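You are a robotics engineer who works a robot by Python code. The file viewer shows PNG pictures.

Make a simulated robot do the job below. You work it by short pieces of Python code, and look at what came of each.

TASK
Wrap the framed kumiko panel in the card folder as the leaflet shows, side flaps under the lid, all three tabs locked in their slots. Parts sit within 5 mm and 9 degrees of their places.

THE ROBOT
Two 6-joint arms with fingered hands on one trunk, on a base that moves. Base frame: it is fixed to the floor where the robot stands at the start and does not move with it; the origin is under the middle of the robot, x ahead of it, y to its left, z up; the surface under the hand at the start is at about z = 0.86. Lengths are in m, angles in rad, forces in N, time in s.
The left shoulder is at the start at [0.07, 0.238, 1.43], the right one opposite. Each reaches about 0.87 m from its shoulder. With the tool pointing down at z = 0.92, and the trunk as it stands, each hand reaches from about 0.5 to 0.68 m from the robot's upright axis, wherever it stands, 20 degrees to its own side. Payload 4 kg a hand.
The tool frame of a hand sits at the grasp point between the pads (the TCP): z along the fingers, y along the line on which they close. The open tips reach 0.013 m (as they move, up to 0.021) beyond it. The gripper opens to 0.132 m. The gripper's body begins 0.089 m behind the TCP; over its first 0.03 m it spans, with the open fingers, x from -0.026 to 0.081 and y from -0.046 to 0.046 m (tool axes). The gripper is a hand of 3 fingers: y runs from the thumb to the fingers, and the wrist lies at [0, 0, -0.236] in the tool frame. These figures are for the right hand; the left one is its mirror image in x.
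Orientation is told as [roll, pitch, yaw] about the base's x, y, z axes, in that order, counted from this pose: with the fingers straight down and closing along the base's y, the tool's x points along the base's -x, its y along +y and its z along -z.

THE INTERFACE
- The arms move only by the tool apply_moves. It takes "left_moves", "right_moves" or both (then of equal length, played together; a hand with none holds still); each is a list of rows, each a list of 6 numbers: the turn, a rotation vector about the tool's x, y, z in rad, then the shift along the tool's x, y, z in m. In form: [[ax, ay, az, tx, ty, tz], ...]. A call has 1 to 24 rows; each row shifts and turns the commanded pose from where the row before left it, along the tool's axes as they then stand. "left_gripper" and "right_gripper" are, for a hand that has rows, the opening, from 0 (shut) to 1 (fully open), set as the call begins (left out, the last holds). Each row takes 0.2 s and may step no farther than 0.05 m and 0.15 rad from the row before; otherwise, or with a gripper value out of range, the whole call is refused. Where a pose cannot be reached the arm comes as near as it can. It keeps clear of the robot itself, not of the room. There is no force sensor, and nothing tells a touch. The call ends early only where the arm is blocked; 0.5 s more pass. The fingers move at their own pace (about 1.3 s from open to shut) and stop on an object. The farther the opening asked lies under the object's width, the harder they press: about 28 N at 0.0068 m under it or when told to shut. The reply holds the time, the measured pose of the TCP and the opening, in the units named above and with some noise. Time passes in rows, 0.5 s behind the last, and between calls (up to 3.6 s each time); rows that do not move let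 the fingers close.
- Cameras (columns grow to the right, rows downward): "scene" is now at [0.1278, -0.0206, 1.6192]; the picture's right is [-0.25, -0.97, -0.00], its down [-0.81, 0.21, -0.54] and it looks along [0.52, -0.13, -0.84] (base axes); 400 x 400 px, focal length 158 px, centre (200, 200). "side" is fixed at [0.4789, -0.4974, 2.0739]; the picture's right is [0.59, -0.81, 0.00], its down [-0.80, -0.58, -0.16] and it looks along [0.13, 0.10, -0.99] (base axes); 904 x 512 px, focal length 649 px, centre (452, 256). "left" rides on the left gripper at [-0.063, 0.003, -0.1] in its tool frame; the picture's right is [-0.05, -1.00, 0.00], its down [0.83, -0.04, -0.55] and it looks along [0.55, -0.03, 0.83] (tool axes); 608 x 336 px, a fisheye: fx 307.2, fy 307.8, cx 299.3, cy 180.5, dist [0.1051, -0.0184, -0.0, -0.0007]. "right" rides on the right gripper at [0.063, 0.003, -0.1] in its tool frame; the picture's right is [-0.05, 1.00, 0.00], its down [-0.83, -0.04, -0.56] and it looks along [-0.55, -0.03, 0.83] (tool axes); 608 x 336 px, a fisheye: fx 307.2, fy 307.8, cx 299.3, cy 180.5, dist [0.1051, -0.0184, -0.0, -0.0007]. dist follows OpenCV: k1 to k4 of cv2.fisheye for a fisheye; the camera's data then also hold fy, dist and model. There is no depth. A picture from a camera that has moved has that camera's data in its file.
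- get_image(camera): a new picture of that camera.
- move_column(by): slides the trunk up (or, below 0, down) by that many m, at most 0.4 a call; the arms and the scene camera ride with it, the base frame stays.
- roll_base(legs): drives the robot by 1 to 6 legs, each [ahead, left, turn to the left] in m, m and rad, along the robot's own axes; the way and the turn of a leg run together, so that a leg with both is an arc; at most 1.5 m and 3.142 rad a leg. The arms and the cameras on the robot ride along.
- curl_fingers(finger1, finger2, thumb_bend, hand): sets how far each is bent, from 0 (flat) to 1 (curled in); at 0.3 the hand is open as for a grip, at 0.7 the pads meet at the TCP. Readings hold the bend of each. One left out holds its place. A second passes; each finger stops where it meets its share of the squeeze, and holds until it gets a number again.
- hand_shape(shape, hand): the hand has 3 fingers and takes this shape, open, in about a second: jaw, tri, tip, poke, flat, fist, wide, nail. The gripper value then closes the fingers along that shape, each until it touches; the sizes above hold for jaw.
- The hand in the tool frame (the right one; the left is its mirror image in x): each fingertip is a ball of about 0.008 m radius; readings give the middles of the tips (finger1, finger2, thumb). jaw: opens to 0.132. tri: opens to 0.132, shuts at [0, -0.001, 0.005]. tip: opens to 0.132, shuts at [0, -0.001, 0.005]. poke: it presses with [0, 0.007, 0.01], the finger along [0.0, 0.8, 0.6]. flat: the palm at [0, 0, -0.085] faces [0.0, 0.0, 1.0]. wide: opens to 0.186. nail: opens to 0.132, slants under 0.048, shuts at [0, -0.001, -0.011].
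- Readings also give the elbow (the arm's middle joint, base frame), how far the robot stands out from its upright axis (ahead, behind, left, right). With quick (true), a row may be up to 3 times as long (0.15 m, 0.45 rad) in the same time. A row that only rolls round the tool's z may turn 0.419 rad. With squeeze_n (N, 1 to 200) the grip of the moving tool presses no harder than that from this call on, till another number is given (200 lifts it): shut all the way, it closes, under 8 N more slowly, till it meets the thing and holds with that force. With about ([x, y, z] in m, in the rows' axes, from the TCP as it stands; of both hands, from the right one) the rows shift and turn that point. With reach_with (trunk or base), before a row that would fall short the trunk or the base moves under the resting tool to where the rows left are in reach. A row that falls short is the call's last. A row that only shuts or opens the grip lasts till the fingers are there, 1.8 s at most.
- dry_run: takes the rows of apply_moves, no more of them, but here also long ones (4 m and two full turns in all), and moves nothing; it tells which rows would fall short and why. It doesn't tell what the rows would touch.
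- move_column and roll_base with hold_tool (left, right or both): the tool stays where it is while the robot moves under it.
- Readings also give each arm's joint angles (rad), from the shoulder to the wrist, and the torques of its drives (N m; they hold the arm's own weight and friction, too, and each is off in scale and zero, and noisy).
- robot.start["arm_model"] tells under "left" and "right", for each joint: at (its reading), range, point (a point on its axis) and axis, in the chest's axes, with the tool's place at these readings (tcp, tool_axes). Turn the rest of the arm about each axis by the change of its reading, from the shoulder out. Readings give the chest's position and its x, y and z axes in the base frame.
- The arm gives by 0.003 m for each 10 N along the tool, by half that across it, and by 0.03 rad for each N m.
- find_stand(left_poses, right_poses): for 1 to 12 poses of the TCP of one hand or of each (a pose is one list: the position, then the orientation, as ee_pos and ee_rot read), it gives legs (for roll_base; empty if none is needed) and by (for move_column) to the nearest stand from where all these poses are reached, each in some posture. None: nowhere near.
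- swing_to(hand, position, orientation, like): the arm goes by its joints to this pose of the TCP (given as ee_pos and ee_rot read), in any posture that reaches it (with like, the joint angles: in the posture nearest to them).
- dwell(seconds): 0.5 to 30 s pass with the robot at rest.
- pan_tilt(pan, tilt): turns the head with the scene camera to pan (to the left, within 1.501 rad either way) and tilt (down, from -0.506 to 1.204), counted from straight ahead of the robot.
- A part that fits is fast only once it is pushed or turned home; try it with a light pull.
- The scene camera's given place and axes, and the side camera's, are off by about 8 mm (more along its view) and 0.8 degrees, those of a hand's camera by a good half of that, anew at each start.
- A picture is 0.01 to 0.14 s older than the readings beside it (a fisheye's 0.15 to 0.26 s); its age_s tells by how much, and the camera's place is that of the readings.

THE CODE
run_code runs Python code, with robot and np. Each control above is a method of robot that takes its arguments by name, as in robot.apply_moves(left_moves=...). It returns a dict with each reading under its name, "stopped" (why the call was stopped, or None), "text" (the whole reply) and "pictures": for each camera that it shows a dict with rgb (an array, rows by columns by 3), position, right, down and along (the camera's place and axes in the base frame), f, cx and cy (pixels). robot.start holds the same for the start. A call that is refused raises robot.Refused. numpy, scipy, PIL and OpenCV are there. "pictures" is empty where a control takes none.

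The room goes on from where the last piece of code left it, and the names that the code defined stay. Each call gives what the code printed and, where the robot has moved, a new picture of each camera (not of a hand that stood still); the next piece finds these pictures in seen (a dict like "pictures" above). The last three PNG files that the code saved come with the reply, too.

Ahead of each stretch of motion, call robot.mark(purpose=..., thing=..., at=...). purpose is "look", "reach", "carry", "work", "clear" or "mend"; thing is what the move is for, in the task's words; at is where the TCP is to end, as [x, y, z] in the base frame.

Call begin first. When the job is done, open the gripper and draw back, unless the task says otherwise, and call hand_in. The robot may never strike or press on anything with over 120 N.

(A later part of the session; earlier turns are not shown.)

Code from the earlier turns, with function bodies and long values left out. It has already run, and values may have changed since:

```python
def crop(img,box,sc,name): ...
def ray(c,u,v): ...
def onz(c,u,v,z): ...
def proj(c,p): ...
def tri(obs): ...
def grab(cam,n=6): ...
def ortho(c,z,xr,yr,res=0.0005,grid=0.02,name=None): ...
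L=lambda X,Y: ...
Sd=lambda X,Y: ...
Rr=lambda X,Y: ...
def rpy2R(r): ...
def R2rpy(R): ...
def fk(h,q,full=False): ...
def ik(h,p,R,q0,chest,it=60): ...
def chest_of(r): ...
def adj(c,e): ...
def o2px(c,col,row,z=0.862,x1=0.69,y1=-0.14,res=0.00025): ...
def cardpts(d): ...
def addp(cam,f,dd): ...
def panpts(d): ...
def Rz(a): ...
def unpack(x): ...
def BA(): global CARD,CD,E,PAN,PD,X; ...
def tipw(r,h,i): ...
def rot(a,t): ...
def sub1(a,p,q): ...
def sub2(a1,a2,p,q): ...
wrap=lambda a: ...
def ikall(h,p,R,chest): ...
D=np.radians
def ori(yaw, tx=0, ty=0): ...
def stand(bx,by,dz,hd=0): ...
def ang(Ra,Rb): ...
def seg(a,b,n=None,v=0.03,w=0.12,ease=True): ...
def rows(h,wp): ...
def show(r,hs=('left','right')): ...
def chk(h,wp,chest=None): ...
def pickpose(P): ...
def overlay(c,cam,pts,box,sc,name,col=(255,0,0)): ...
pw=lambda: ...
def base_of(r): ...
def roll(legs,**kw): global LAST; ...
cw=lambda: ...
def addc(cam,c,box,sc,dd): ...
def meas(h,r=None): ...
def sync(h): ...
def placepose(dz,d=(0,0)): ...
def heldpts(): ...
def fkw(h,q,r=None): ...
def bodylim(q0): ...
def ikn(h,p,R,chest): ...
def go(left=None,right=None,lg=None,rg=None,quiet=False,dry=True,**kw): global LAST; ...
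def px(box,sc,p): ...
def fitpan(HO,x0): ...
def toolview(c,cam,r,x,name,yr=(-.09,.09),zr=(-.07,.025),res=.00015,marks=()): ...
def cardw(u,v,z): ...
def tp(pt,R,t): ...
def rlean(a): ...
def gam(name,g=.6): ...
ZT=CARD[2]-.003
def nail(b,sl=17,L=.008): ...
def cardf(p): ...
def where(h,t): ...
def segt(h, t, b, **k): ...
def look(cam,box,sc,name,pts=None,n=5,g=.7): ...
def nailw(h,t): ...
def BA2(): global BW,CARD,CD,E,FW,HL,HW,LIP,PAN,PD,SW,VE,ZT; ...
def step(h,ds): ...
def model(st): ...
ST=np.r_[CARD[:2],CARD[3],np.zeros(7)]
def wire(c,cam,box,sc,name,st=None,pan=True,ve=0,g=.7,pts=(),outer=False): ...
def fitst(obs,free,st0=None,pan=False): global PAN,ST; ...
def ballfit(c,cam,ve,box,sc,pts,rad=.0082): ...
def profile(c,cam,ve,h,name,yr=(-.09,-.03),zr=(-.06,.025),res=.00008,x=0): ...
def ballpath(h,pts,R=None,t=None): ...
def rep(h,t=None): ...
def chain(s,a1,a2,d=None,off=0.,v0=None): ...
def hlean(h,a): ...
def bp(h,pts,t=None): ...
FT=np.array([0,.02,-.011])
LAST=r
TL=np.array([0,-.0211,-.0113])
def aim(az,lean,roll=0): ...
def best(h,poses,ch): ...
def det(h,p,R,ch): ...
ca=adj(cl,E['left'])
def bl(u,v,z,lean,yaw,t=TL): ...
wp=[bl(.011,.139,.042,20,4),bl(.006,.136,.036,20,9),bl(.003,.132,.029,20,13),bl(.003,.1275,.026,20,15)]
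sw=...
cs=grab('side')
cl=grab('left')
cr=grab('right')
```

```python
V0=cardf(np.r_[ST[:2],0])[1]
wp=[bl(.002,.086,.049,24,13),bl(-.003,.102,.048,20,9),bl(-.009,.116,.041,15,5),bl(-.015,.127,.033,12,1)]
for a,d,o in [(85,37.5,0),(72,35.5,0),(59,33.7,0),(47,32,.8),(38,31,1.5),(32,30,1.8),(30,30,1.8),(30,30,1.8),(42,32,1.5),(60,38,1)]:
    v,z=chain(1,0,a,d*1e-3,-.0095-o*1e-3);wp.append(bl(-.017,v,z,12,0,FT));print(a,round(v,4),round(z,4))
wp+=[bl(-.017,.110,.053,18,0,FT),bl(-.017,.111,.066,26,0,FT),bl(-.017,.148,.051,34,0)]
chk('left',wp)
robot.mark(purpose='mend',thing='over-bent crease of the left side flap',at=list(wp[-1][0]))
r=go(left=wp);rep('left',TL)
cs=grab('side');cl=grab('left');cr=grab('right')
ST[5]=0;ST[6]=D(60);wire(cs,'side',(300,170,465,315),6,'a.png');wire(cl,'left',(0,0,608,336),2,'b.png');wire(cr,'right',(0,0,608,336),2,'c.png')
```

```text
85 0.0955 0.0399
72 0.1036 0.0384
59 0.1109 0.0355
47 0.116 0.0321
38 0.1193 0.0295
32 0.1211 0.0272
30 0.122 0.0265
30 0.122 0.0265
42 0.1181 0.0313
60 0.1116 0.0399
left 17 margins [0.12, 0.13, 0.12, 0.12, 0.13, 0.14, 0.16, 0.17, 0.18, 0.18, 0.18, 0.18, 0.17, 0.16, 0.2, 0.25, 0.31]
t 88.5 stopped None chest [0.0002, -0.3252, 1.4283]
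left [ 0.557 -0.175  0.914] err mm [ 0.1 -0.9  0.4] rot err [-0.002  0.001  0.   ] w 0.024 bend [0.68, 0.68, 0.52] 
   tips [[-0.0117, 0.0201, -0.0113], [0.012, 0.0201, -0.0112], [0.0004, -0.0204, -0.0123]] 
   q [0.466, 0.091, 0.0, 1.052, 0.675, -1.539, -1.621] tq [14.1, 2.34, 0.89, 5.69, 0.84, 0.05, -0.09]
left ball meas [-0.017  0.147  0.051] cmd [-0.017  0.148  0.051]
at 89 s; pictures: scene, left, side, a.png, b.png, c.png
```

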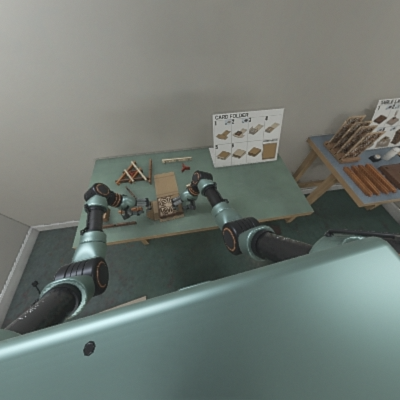

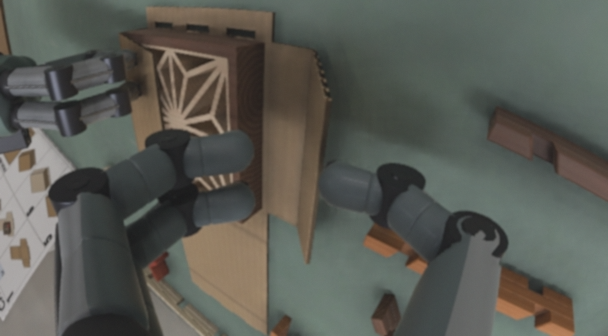

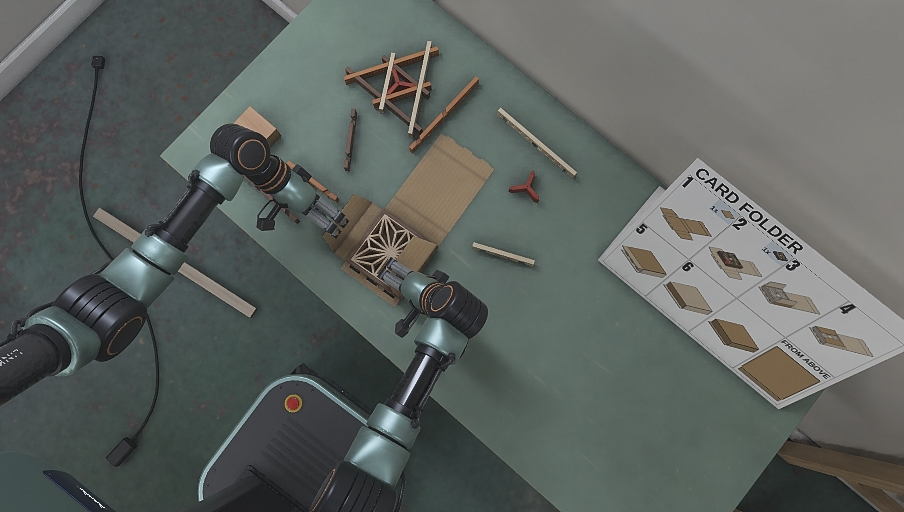

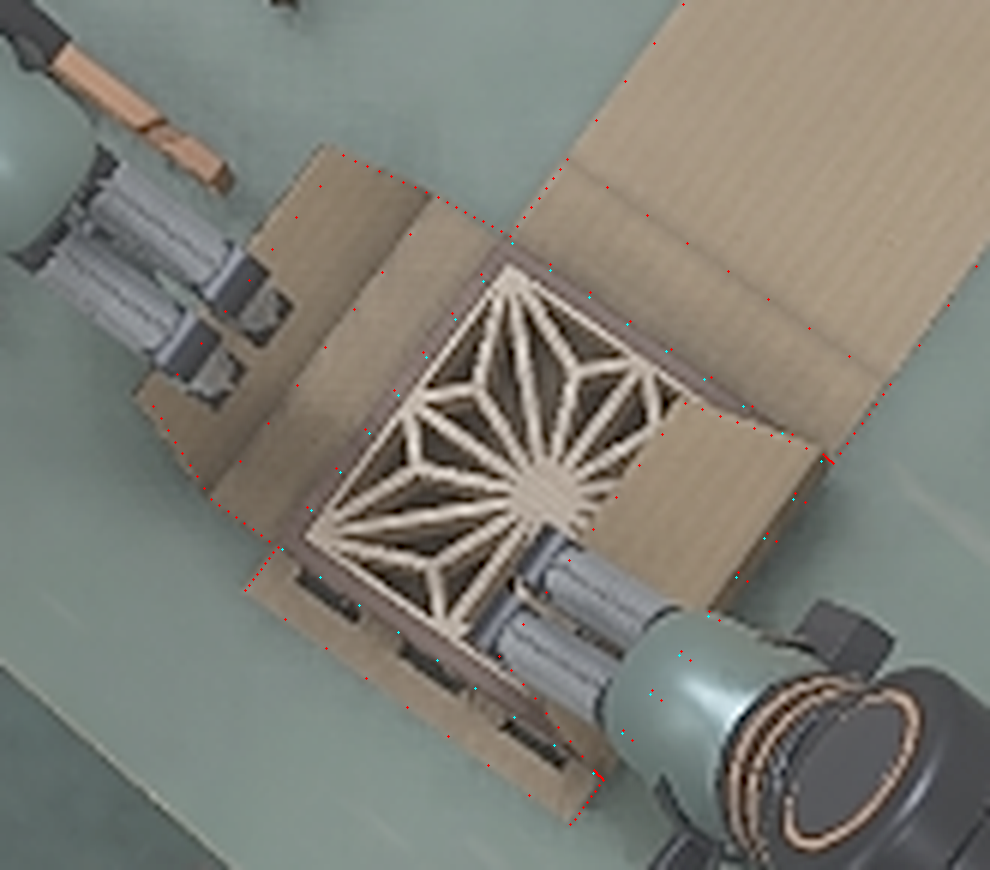

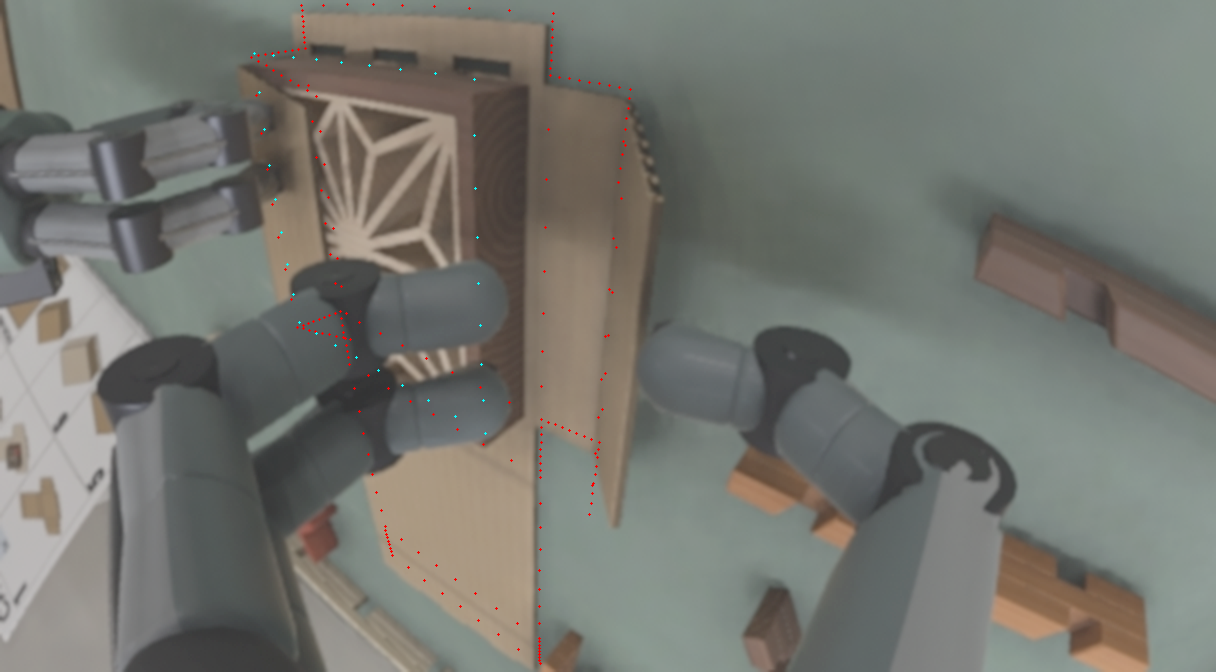

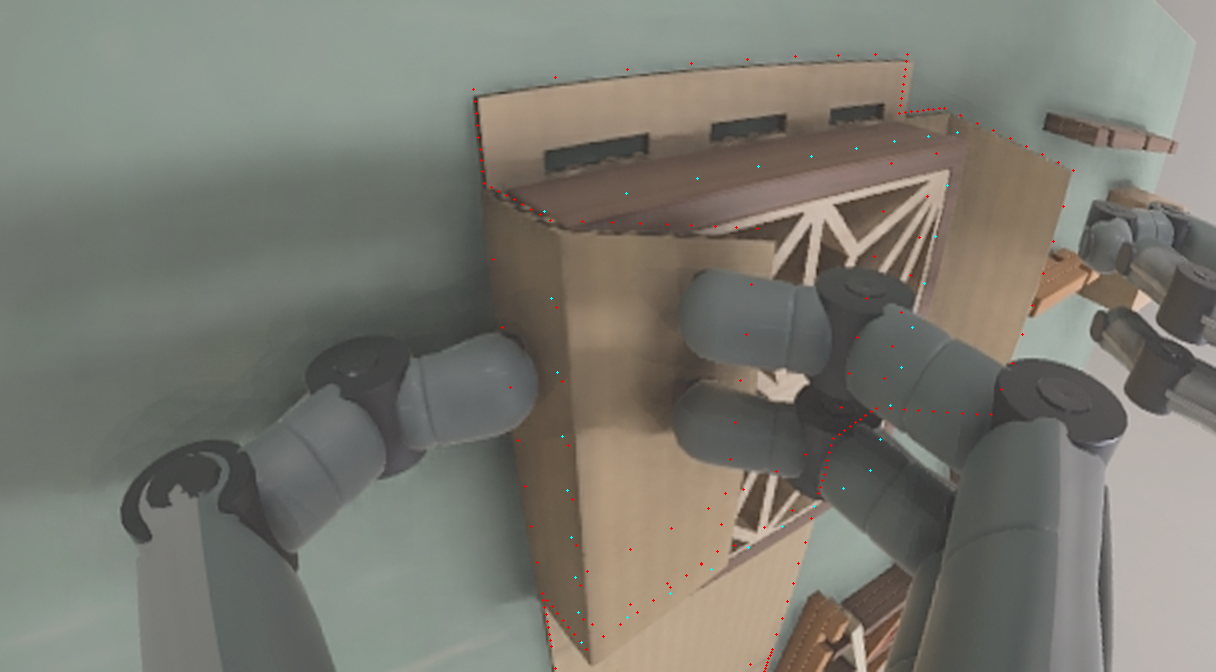

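```python
fitst([('left',cl,(0,0),2,{'LN':(654,200),'LF':(613,526),'LmN':(626,101),'LmF':(594,449),'lipL':(548,26),'lipR':(294,15),'s1':(482,67),'s2':(396,58),'s3':(328,51),'aL':(547,84)}),
       ('right',cr,(0,0),2,{'LN':(1071,172),'LmN':(948,115),'lipL':(912,62),'lipR':(478,98),'s1':(858,115),'s2':(749,128),'s3':(597,153),'RmN_o':(560,231),'RmF_o':(591,663),'RN_o':(774,241)}),
       ('side',cs,(300,170),6,{'LF':(325,146),'LN':(135,400),'LmF':(433,196),'LmN':(208,495),'lipL':(246,594),'lipR':(570,826),'s1':(329,596),'s2':(433,668),'s3':(534,743)})],[0,1,2,3,4,6])
ca=adj(cs,E['side']);print([onz(ca,*px((300,170),6,p),ZT+.024) for p in [(222,176),(62,58)]])
V0=cardf(np.r_[ST[:2],0])[1];print(V0)
```

```text
card [ 0.58  -0.287  0.008] angles [93.5 87.2  0.  49.7  0.   0.   0. ] panel [ 0.579 -0.29   0.006] offset mm [-1.121 -3.609] deg -0.1 
res px [-0.3  0.   0.4 -0.1 -0.5 -0.2  0.4  0.9 -0.6 -0.8  0.4 -0.8  0.5 -0.1  0.6 -0.5  1.1 -0.  -1.3  1.2  0.3 -0.1  0.1  0.1 -0.1 -0.2 -0.1 -0.8 -0.9  0.1 -0.3
  0.4  0.7  0.  -0.1  1.3 -0.2 -0.4  0.5 -1.   0.3 -0.1  0.3 -0.8  0.6  0.   0.2  0.5 -0.4 -0.8 -0.2 -0.4  0.2  0.1 -0.2  0.3  0.1  0. ]
[array([ 0.602, -0.143,  0.884]), array([ 0.603, -0.078,  0.884])]
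0.011617288167669278
at 89 s; pictures: none, as the robot has not moved
```

```python
TP_=np.array([0,-.0355,.004])
wp=segt('left',TP_,bl(.012,.138,.021,50,15,TP_),n=7);chk('left',wp)
robot.mark(purpose='reach',thing='left side wall of the card folder',at=list(wp[-1][0]))
r=go(left=wp,lg=.054/.132);print(cardf(tipw(LAST,'left',2)),cardf(tipw(LAST,'left',0)),cardf(tipw(LAST,'left',1)))
cl=grab('left',3);wire(cl,'left',(0,0,608,336),2,'b.png')
```

```text
left 7 margins [0.32, 0.33, 0.34, 0.35, 0.36, 0.37, 0.37]
t 90.4 stopped None chest [0.0001, -0.3251, 1.4283]
left [ 0.59  -0.178  0.911] err mm [-1.4  1.5  0.7] rot err [-0.006 -0.001 -0.002] w 0.0533 bend [0.56, 0.56, 0.42] 
   tips [[-0.0122, 0.0355, -0.007], [0.0117, 0.0348, -0.007], [0.0001, -0.036, -0.0081]] 
   q [0.471, 0.155, 0.0, 0.878, 1.047, -1.297, -1.627] tq [14.22, 2.87, 0.93, 6.18, 0.84, -0.04, -0.04]
[0.008 0.149 0.029] [0.008 0.101 0.083] [0.031 0.107 0.083]
at 90 s; pictures: scene, left, side, b.png
```

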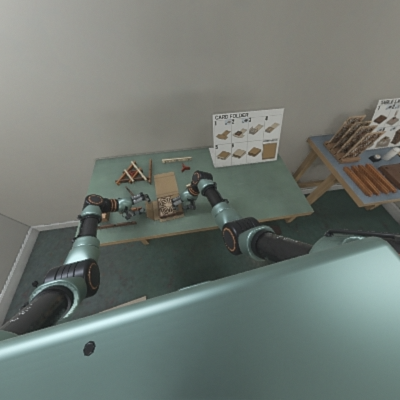

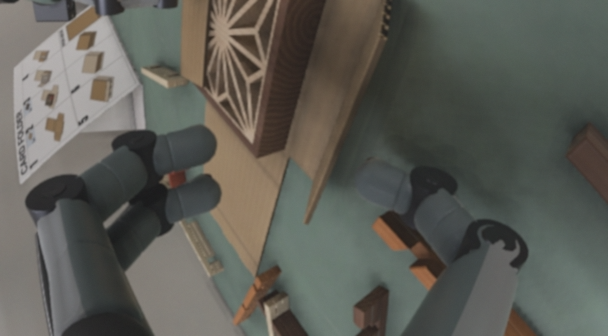

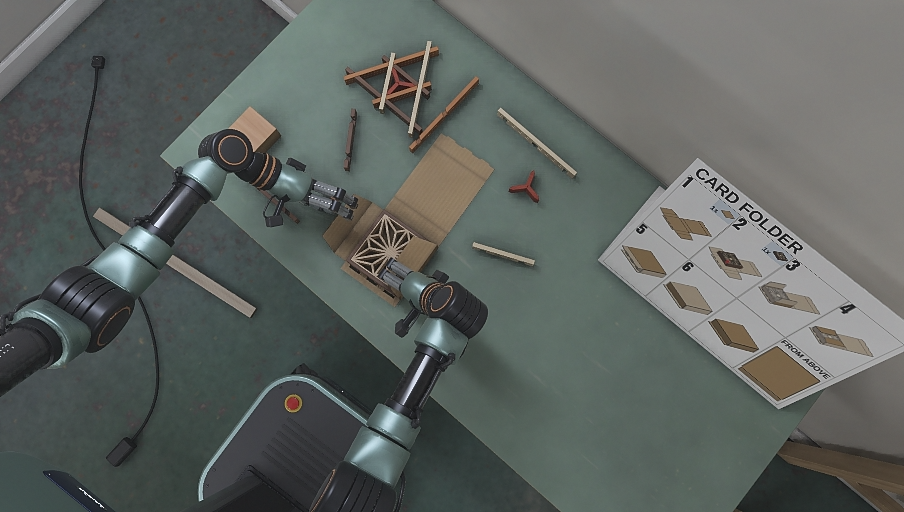

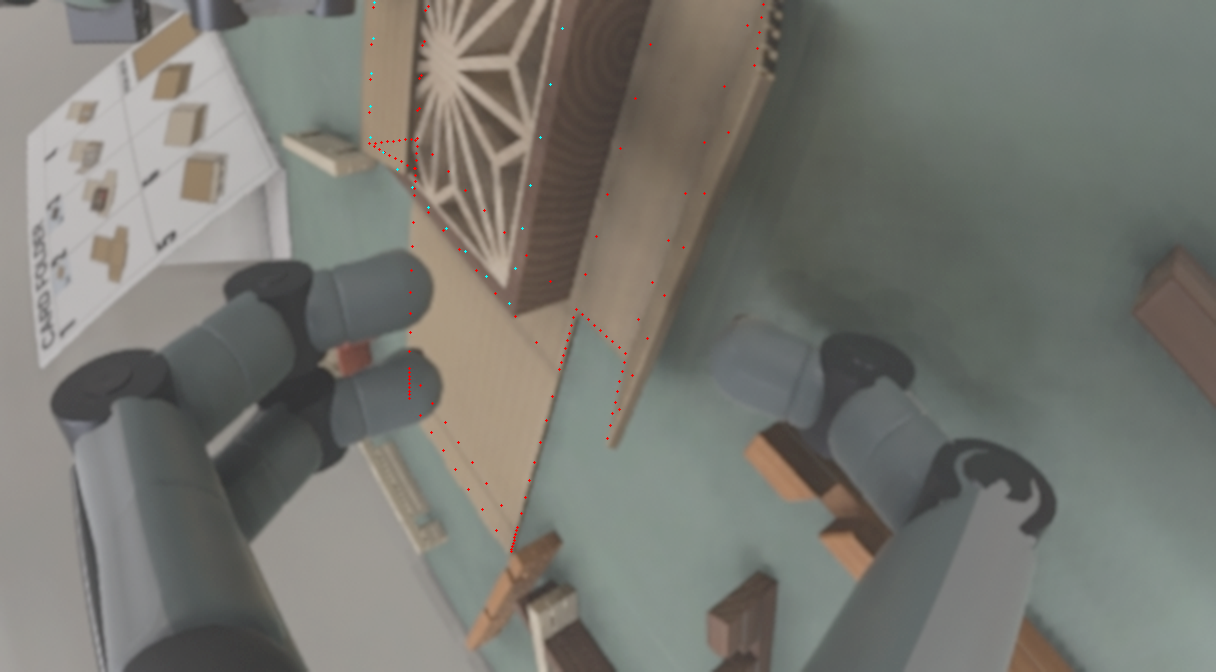

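```python
TP_=np.array([0,-.036,-.0081])
wp=[bl(.008,.142,.021,44,15,TP_),bl(.008,.133,.0135,38,15,TP_),bl(.008,.125,.0105,35,15,TP_)]
sw=[(0,51,20,0),(4,56,18.6,0),(11,62,16.7,0),(21,67,14.6,.5),(33,69,13,1.3),(46,70,12,2),(59,70,12,2),(72,71,12.5,1.5),(83,73,13,.5),(91,76,13.5,0),(95,79,13.5,-1)]
for i,(a1,a2,d,o) in enumerate(sw):
    v,z=chain(1,a1,a2,d*1e-3,.0095+o*1e-3);wp.append(bl(.008,v,z,35,15,TP_));print(a1,a2,round(v,4),round(z,4))
chk('left',wp)
robot.mark(purpose='work',thing='left side wall and flap of the card folder',at=list(wp[-1][0]))
r=go(left=wp[:9]);rep('left',TP_);REST=wp[9:]
cs=grab('side');cl=grab('left');cr=grab('right')
ST[5]=D(46);ST[6]=D(70);wire(cs,'side',(300,170,465,315),6,'a.png');wire(cl,'left',(0,0,608,336),2,'b.png');wire(cr,'right',(0,0,608,336),2,'c.png')
```

```text
0 51 0.1221 0.0113
4 56 0.1196 0.0149
11 62 0.1156 0.02
21 67 0.1109 0.0256
33 69 0.1057 0.0314
46 70 0.099 0.0369
59 70 0.0905 0.0414
72 71 0.0801 0.0437
83 73 0.0706 0.0429
91 76 0.0637 0.041
95 79 0.0603 0.0385
left 14 margins [0.33, 0.28, 0.25, 0.25, 0.24, 0.23, 0.22, 0.21, 0.19, 0.18, 0.16, 0.14, 0.13, 0.12]
t 92.7 stopped None chest [0.0002, -0.3254, 1.4283]
left [ 0.591 -0.232  0.913] err mm [-1.1  0.2  1.8] rot err [-0.004 -0.002 -0.003] w 0.0542 bend [0.56, 0.56, 0.42] 
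   tips [[-0.0122, 0.0355, -0.007], [0.0117, 0.0348, -0.007], [0.0001, -0.036, -0.0081]] 
   q [0.471, -0.024, 0.0, 1.033, 0.583, -1.347, -1.37] tq [15.29, -0.55, 0.83, 5.96, 1.08, 0.16, -0.09]
left ball meas [0.007 0.099 0.039] cmd [0.008 0.099 0.037]
at 93 s; pictures: scene, left, side, a.png, b.png, c.png
```

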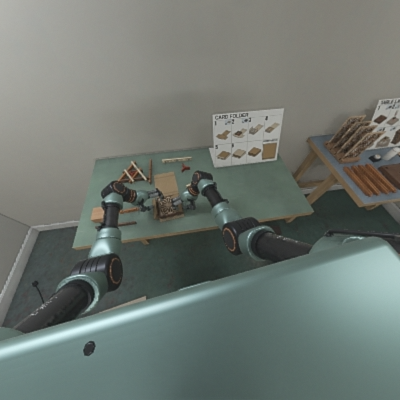

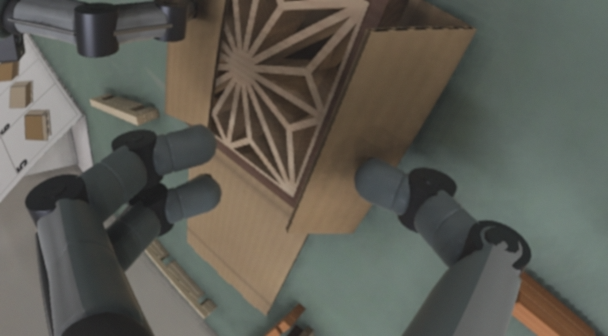

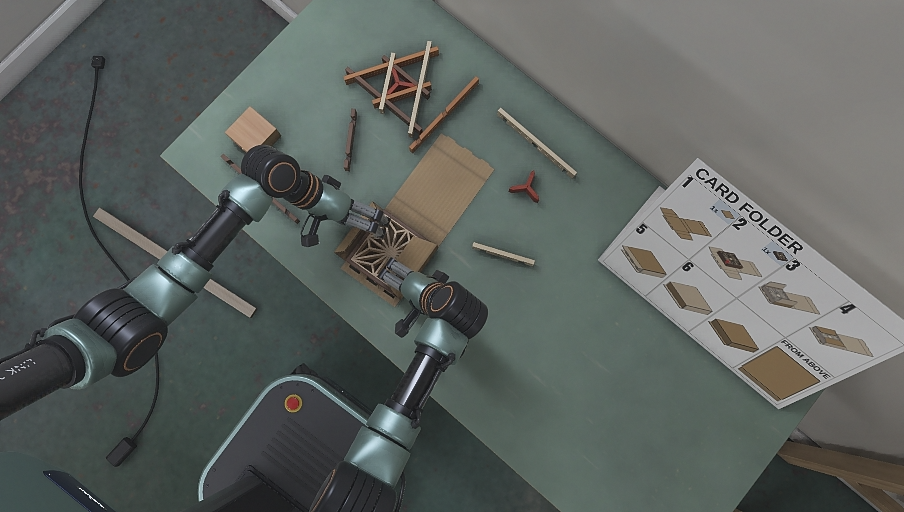

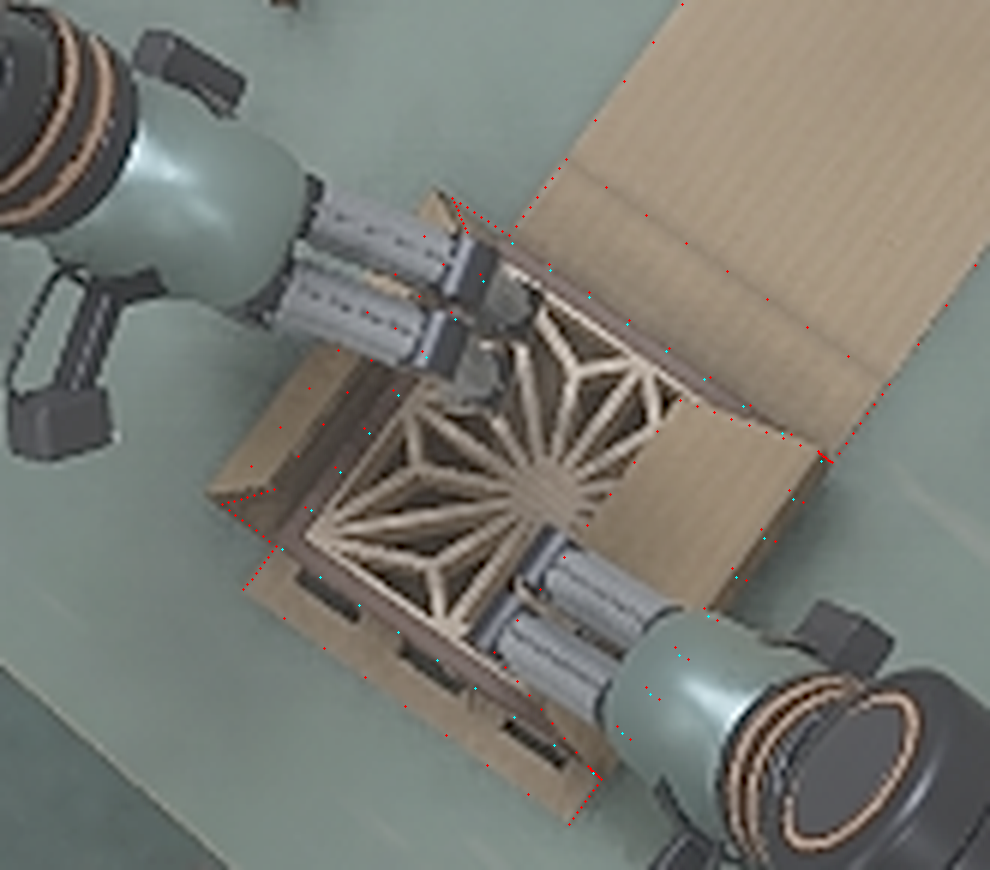

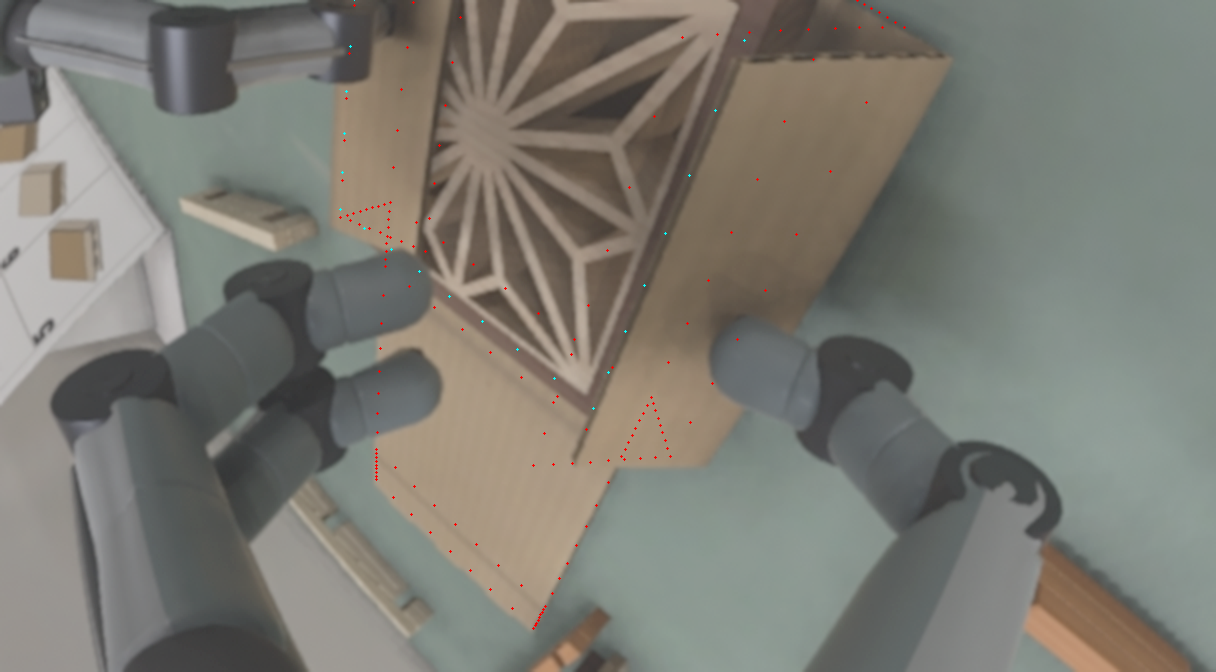

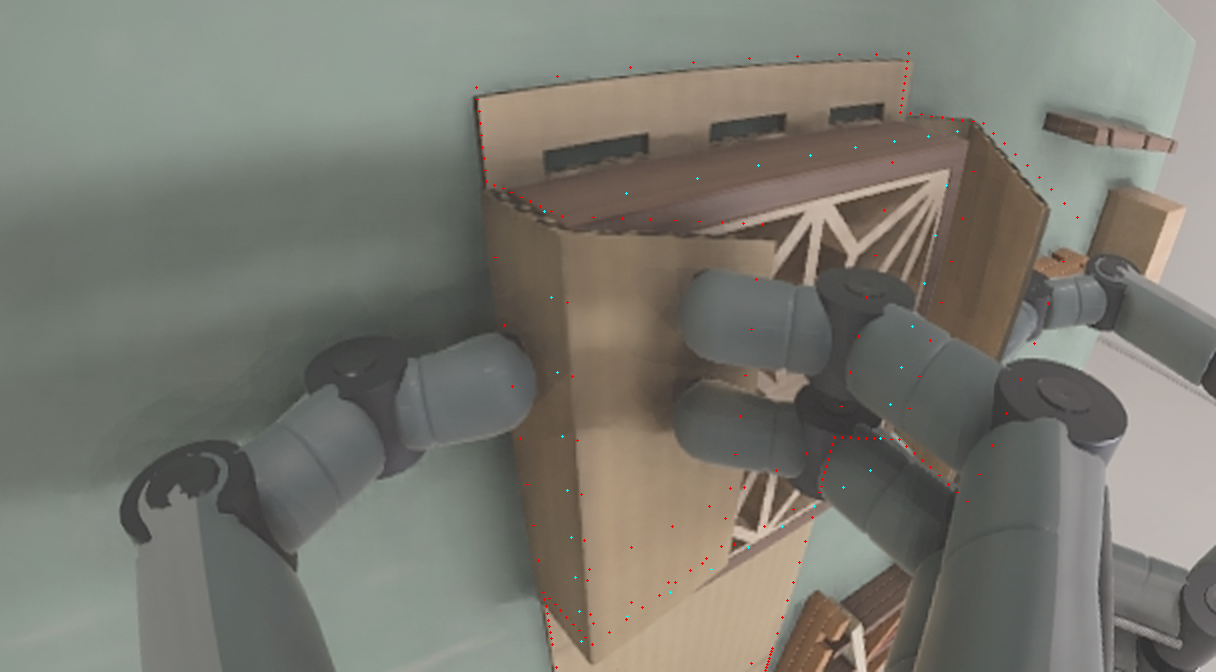

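```python
ST[5]=D(28);ST[6]=D(85)
fitst([('left',cl,(0,0),2,{'LN_o':(743,61),'LF_o':(578,463),'LmN_o':(950,58),'LmF_o':(707,466)}),
       ('right',cr,(0,0),2,{'LN':(1042,206),'LmN':(970,123),'lipL':(912,62),'lipR':(478,98),'s1':(858,115),'s2':(749,128),'s3':(597,153),'aL':(907,118)}),
       ('side',cs,(300,170),6,{'LN_o':(267,487),'LmF_o':(436,188),'LmN_o':(209,492),'lipL':(246,594),'lipR':(570,826),'s1':(329,596),'s2':(433,668),'s3':(534,743)})],[0,1,2,5,6])
b=cardf(tipw(LAST,'left',2));print(cardf(np.r_[ST[:2],0]),b)
a1,a2=np.degrees(ST[5:7]);c0=chain(1,a1,a2,d=0);e=np.array([np.cos(D(a1+a2)),np.sin(D(a1+a2))]);print(c0,'d',(b[1:]-c0)@e,'off',(b[1:]-c0)@[e[1],-e[0]])
crop(cr['rgb'],(420,30,608,230),5,'a.png');crop(cl['rgb'],(300,110,480,260),5,'b.png')
```

```text
card [ 0.58  -0.287  0.009] angles [ 93.5  87.2  19.6 101.2   0.    0.    0. ] panel [ 0.579 -0.29   0.006] offset mm [-1.483 -3.22 ] deg -0.19 
res px [-0.5  0.  -1.2  0.5  0.7  0.7  1.5 -1.8  0.6  0.6 -0.5 -1.1  0.5 -0.7 -0.1 -0.3 -0.4 -0.2 -0.   0.3  0.8  0.2 -1.2  0.7 -0.  -0.4 -0.3  0.3 -0.5  0.3 -0.1
 -0.7  0.1 -0.4  0.5  0.1  0.2  0.3  0.5  0. ]
[ 0.004  0.011 -0.86 ] [0.007 0.099 0.039]
[0.1   0.011] d 0.02443496237712999 off 0.013387818442663426
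at 93 s; pictures: a.png, b.png
```

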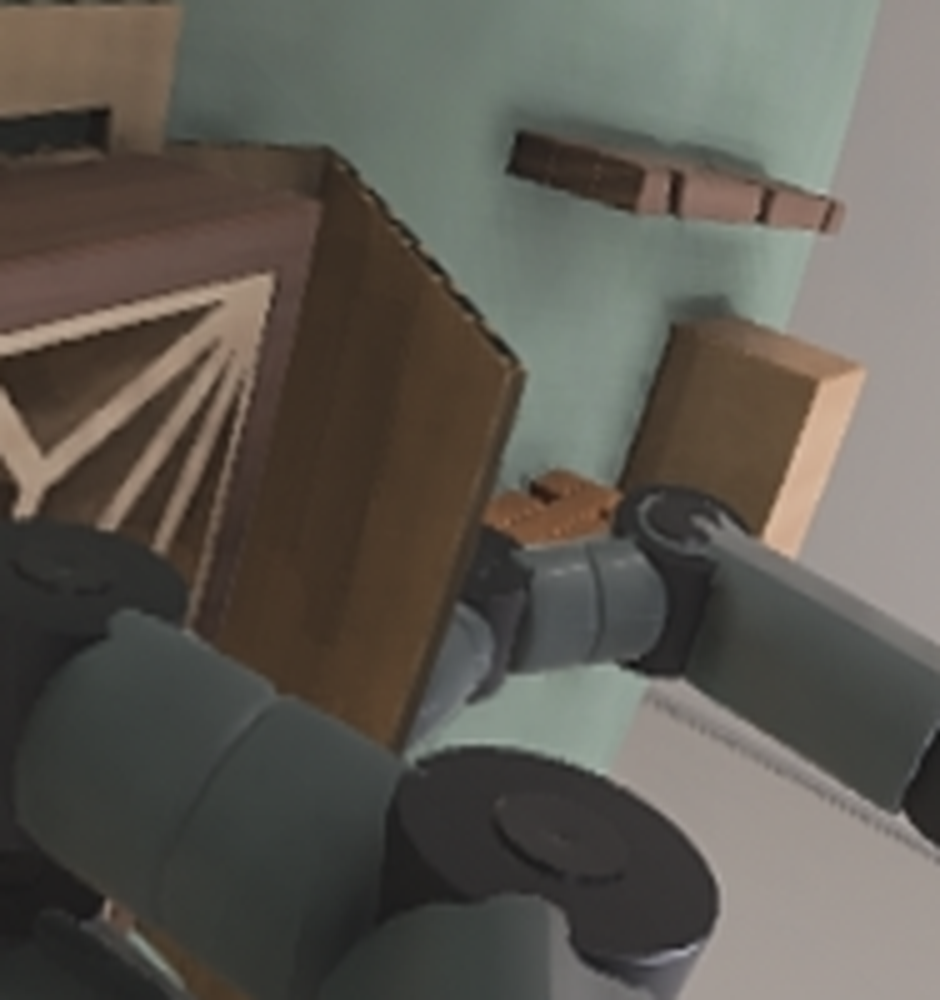

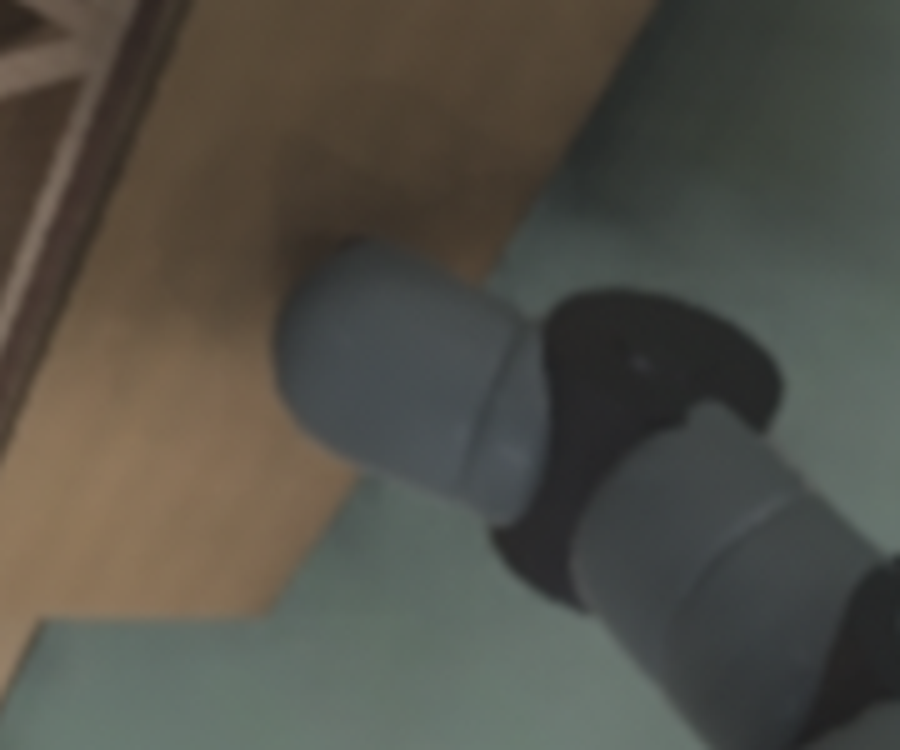

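```python
wp=[bl(.007,.108,.038,35,15,TP_),bl(.006,.124,.040,35,15,TP_),bl(.005,.138,.047,35,15,TP_),bl(.005,.142,.054,35,15,TP_)]
robot.mark(purpose='mend',thing='left side wall of the card folder',at=list(wp[-1][0]))
r=go(left=wp,quiet=True)
LAST=robot.hand_shape(shape='jaw',hand='left');show(LAST,['left']);print([cardf(tipw(LAST,'left',i)) for i in range(3)])
cs=grab('side');cl=grab('left');cr=grab('right')
ST[5]=0;ST[6]=D(65);wire(cs,'side',(300,170,465,315),6,'a.png');wire(cl,'left',(0,0,608,336),2,'b.png');wire(cr,'right',(0,0,608,336),2,'c.png')
```

```text
t 95.3 stopped None chest [0.0002, -0.3253, 1.4283]
left [ 0.589 -0.191  0.929] err mm [ 0.2 -1.7  0.5] rot err [-0.007 -0.001 -0.003] w 0.1276 bend [0.3, 0.3, 0.32] 
   tips [[-0.0121, 0.0732, 0.0048], [0.0116, 0.0733, 0.005], [-0.0001, -0.073, 0.0048]] 
   q [0.45, 0.061, 0.0, 1.115, 0.66, -1.421, -1.368] tq [14.53, 1.42, 0.92, 6.25, 0.76, 0.1, -0.06]
[array([0.018, 0.044, 0.107]), array([0.041, 0.05 , 0.107]), array([-0.001,  0.162,  0.022])]
at 95 s; pictures: scene, left, side, a.png, b.png, c.png
```

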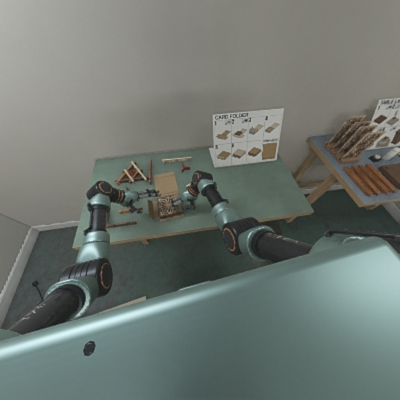

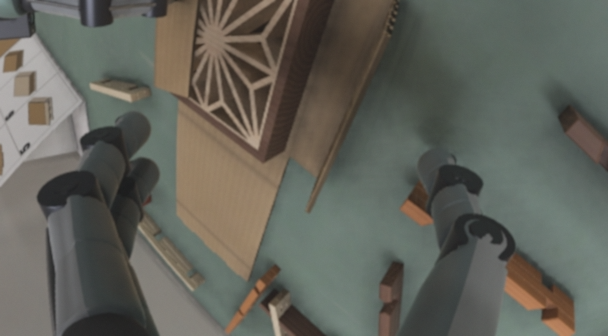

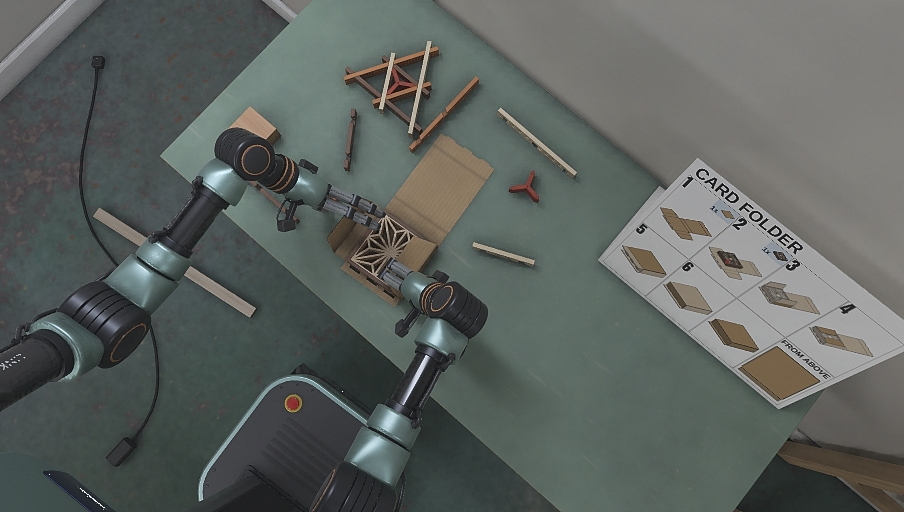

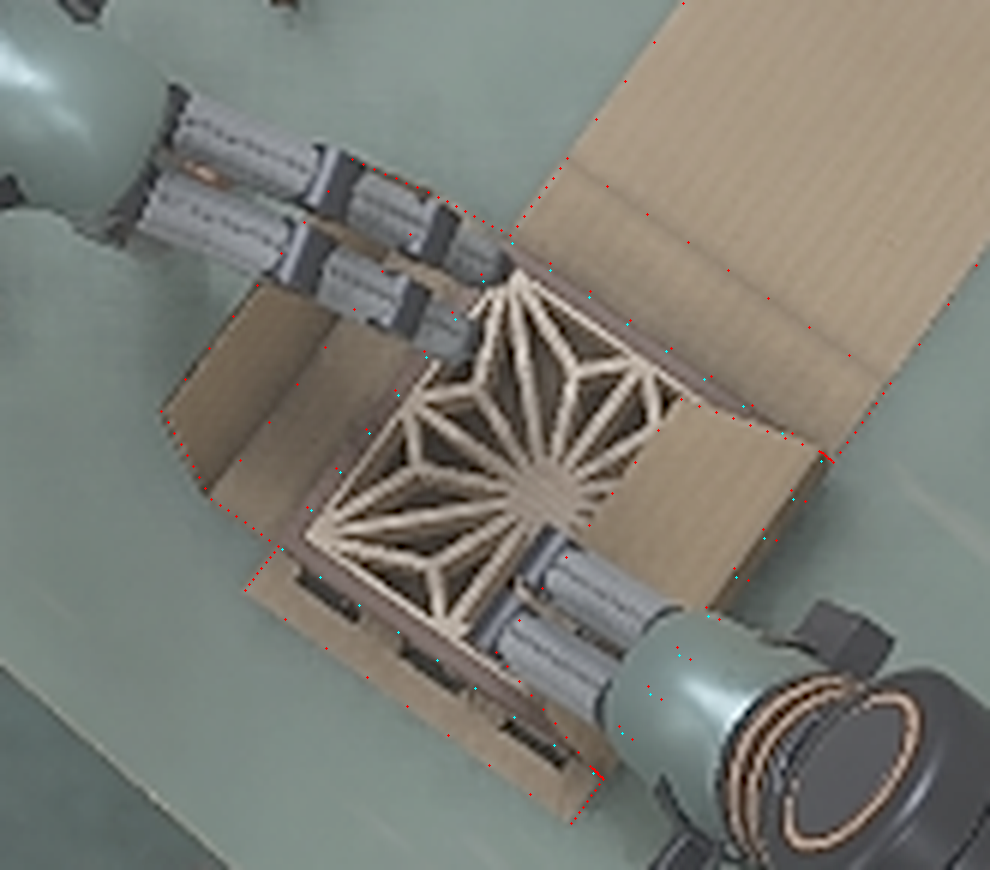

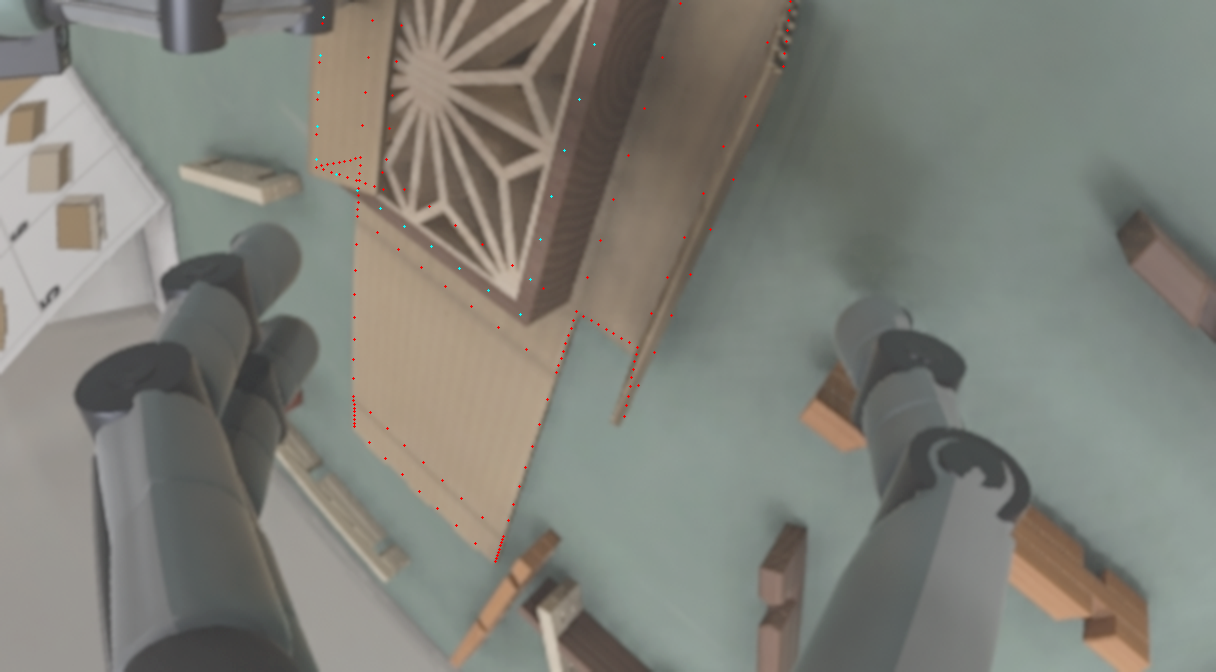

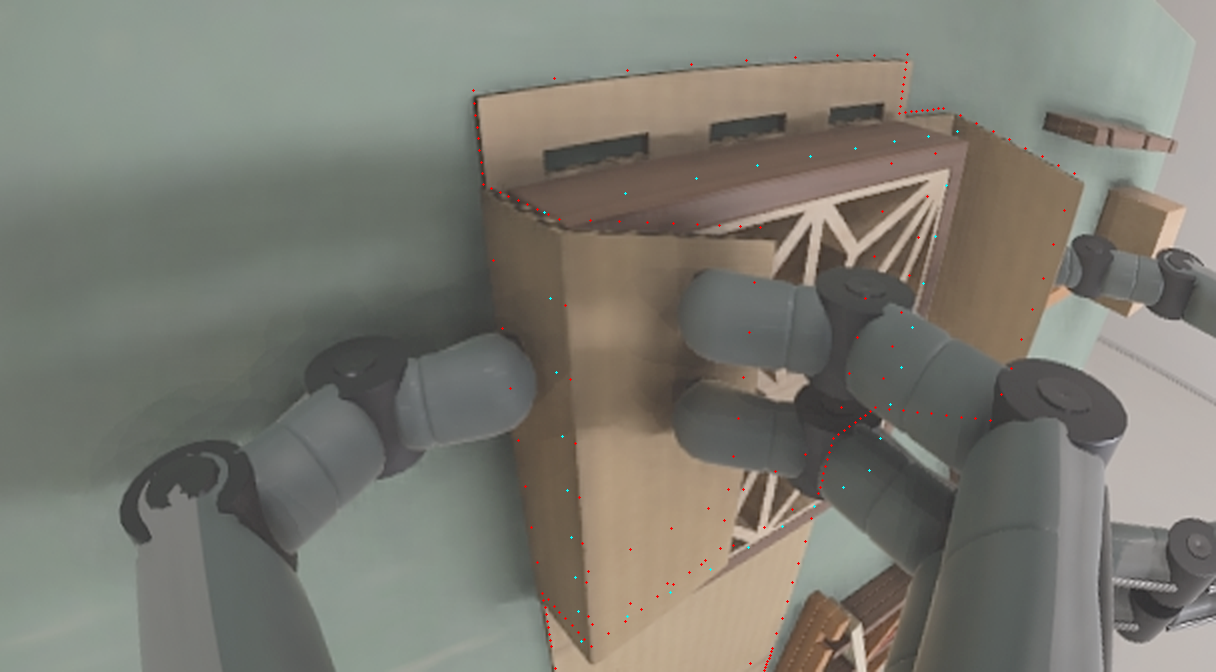

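```python
V0=cardf(np.r_[ST[:2],0])[1]
TJ=np.array([0,-.046,.0045])
wp=[bl(.004,.138,.036,36,15,TJ),bl(.004,.136,.033,38,15,TJ),bl(.004,.133,.027,39,15,TJ),bl(.004,.128,.019,40,15,TJ),bl(.004,.123,.0125,40,15,TJ),bl(.004,.119,.0102,40,15,TJ)]
r0=len(wp)
sw=[(3,64,13.2),(8,74,11.4),(16,81,9.6),(27,85,7.8),(39,85,6.4),(51,85,5),(62,85,3.8)]
for i,(a1,a2,d) in enumerate(sw):
    v,z=chain(1,a1,a2,d*1e-3,.0095);wp.append(bl(.004,v,z-.0015,40-15*i/6,15,TJ));print(a1,a2,round(v,4),round(z,4))
chk('left',wp)
robot.mark(purpose='work',thing='left side wall of the card folder',at=list(wp[-1][0]))
r=go(left=wp,lg=.075/.132);print([cardf(tipw(LAST,'left',i)) for i in range(3)])
cs=grab('side');cl=grab('left');cr=grab('right')
ST[5]=D(62);ST[6]=D(85);wire(cs,'side',(300,170,465,315),6,'a.png');wire(cl,'left',(0,0,608,336),2,'b.png');wire(cr,'right',(0,0,608,336),2,'c.png')
```

```text
3 64 0.1156 0.0116
8 74 0.1125 0.0154
16 81 0.109 0.0198
27 85 0.1047 0.0247
39 85 0.1 0.0293
51 85 0.0948 0.033
62 85 0.0894 0.0356
left 13 margins [0.27, 0.28, 0.28, 0.27, 0.27, 0.26, 0.25, 0.23, 0.21, 0.18, 0.16, 0.13, 0.1]
t 98.4 stopped None chest [0.0004, -0.3256, 1.4283]
left [ 0.589 -0.248  0.92 ] err mm [-1.1 -0.9  2.1] rot err [-0.003  0.003 -0.003] w 0.0752 bend [0.47, 0.47, 0.47] 
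   tips [[-0.0115, 0.0448, 0.0048], [0.0116, 0.0446, 0.0044], [-0.0007, -0.0469, 0.0038]] 
   q [0.496, -0.126, 0.0, 1.077, 0.307, -1.435, -1.26] tq [15.27, -2.17, 0.95, 5.82, 1.02, 0.1, -0.04]
[array([0.013, 0.006, 0.074]), array([0.035, 0.012, 0.075]), array([0.002, 0.089, 0.036])]
at 98 s; pictures: scene, left, side, a.png, b.png, c.png
```

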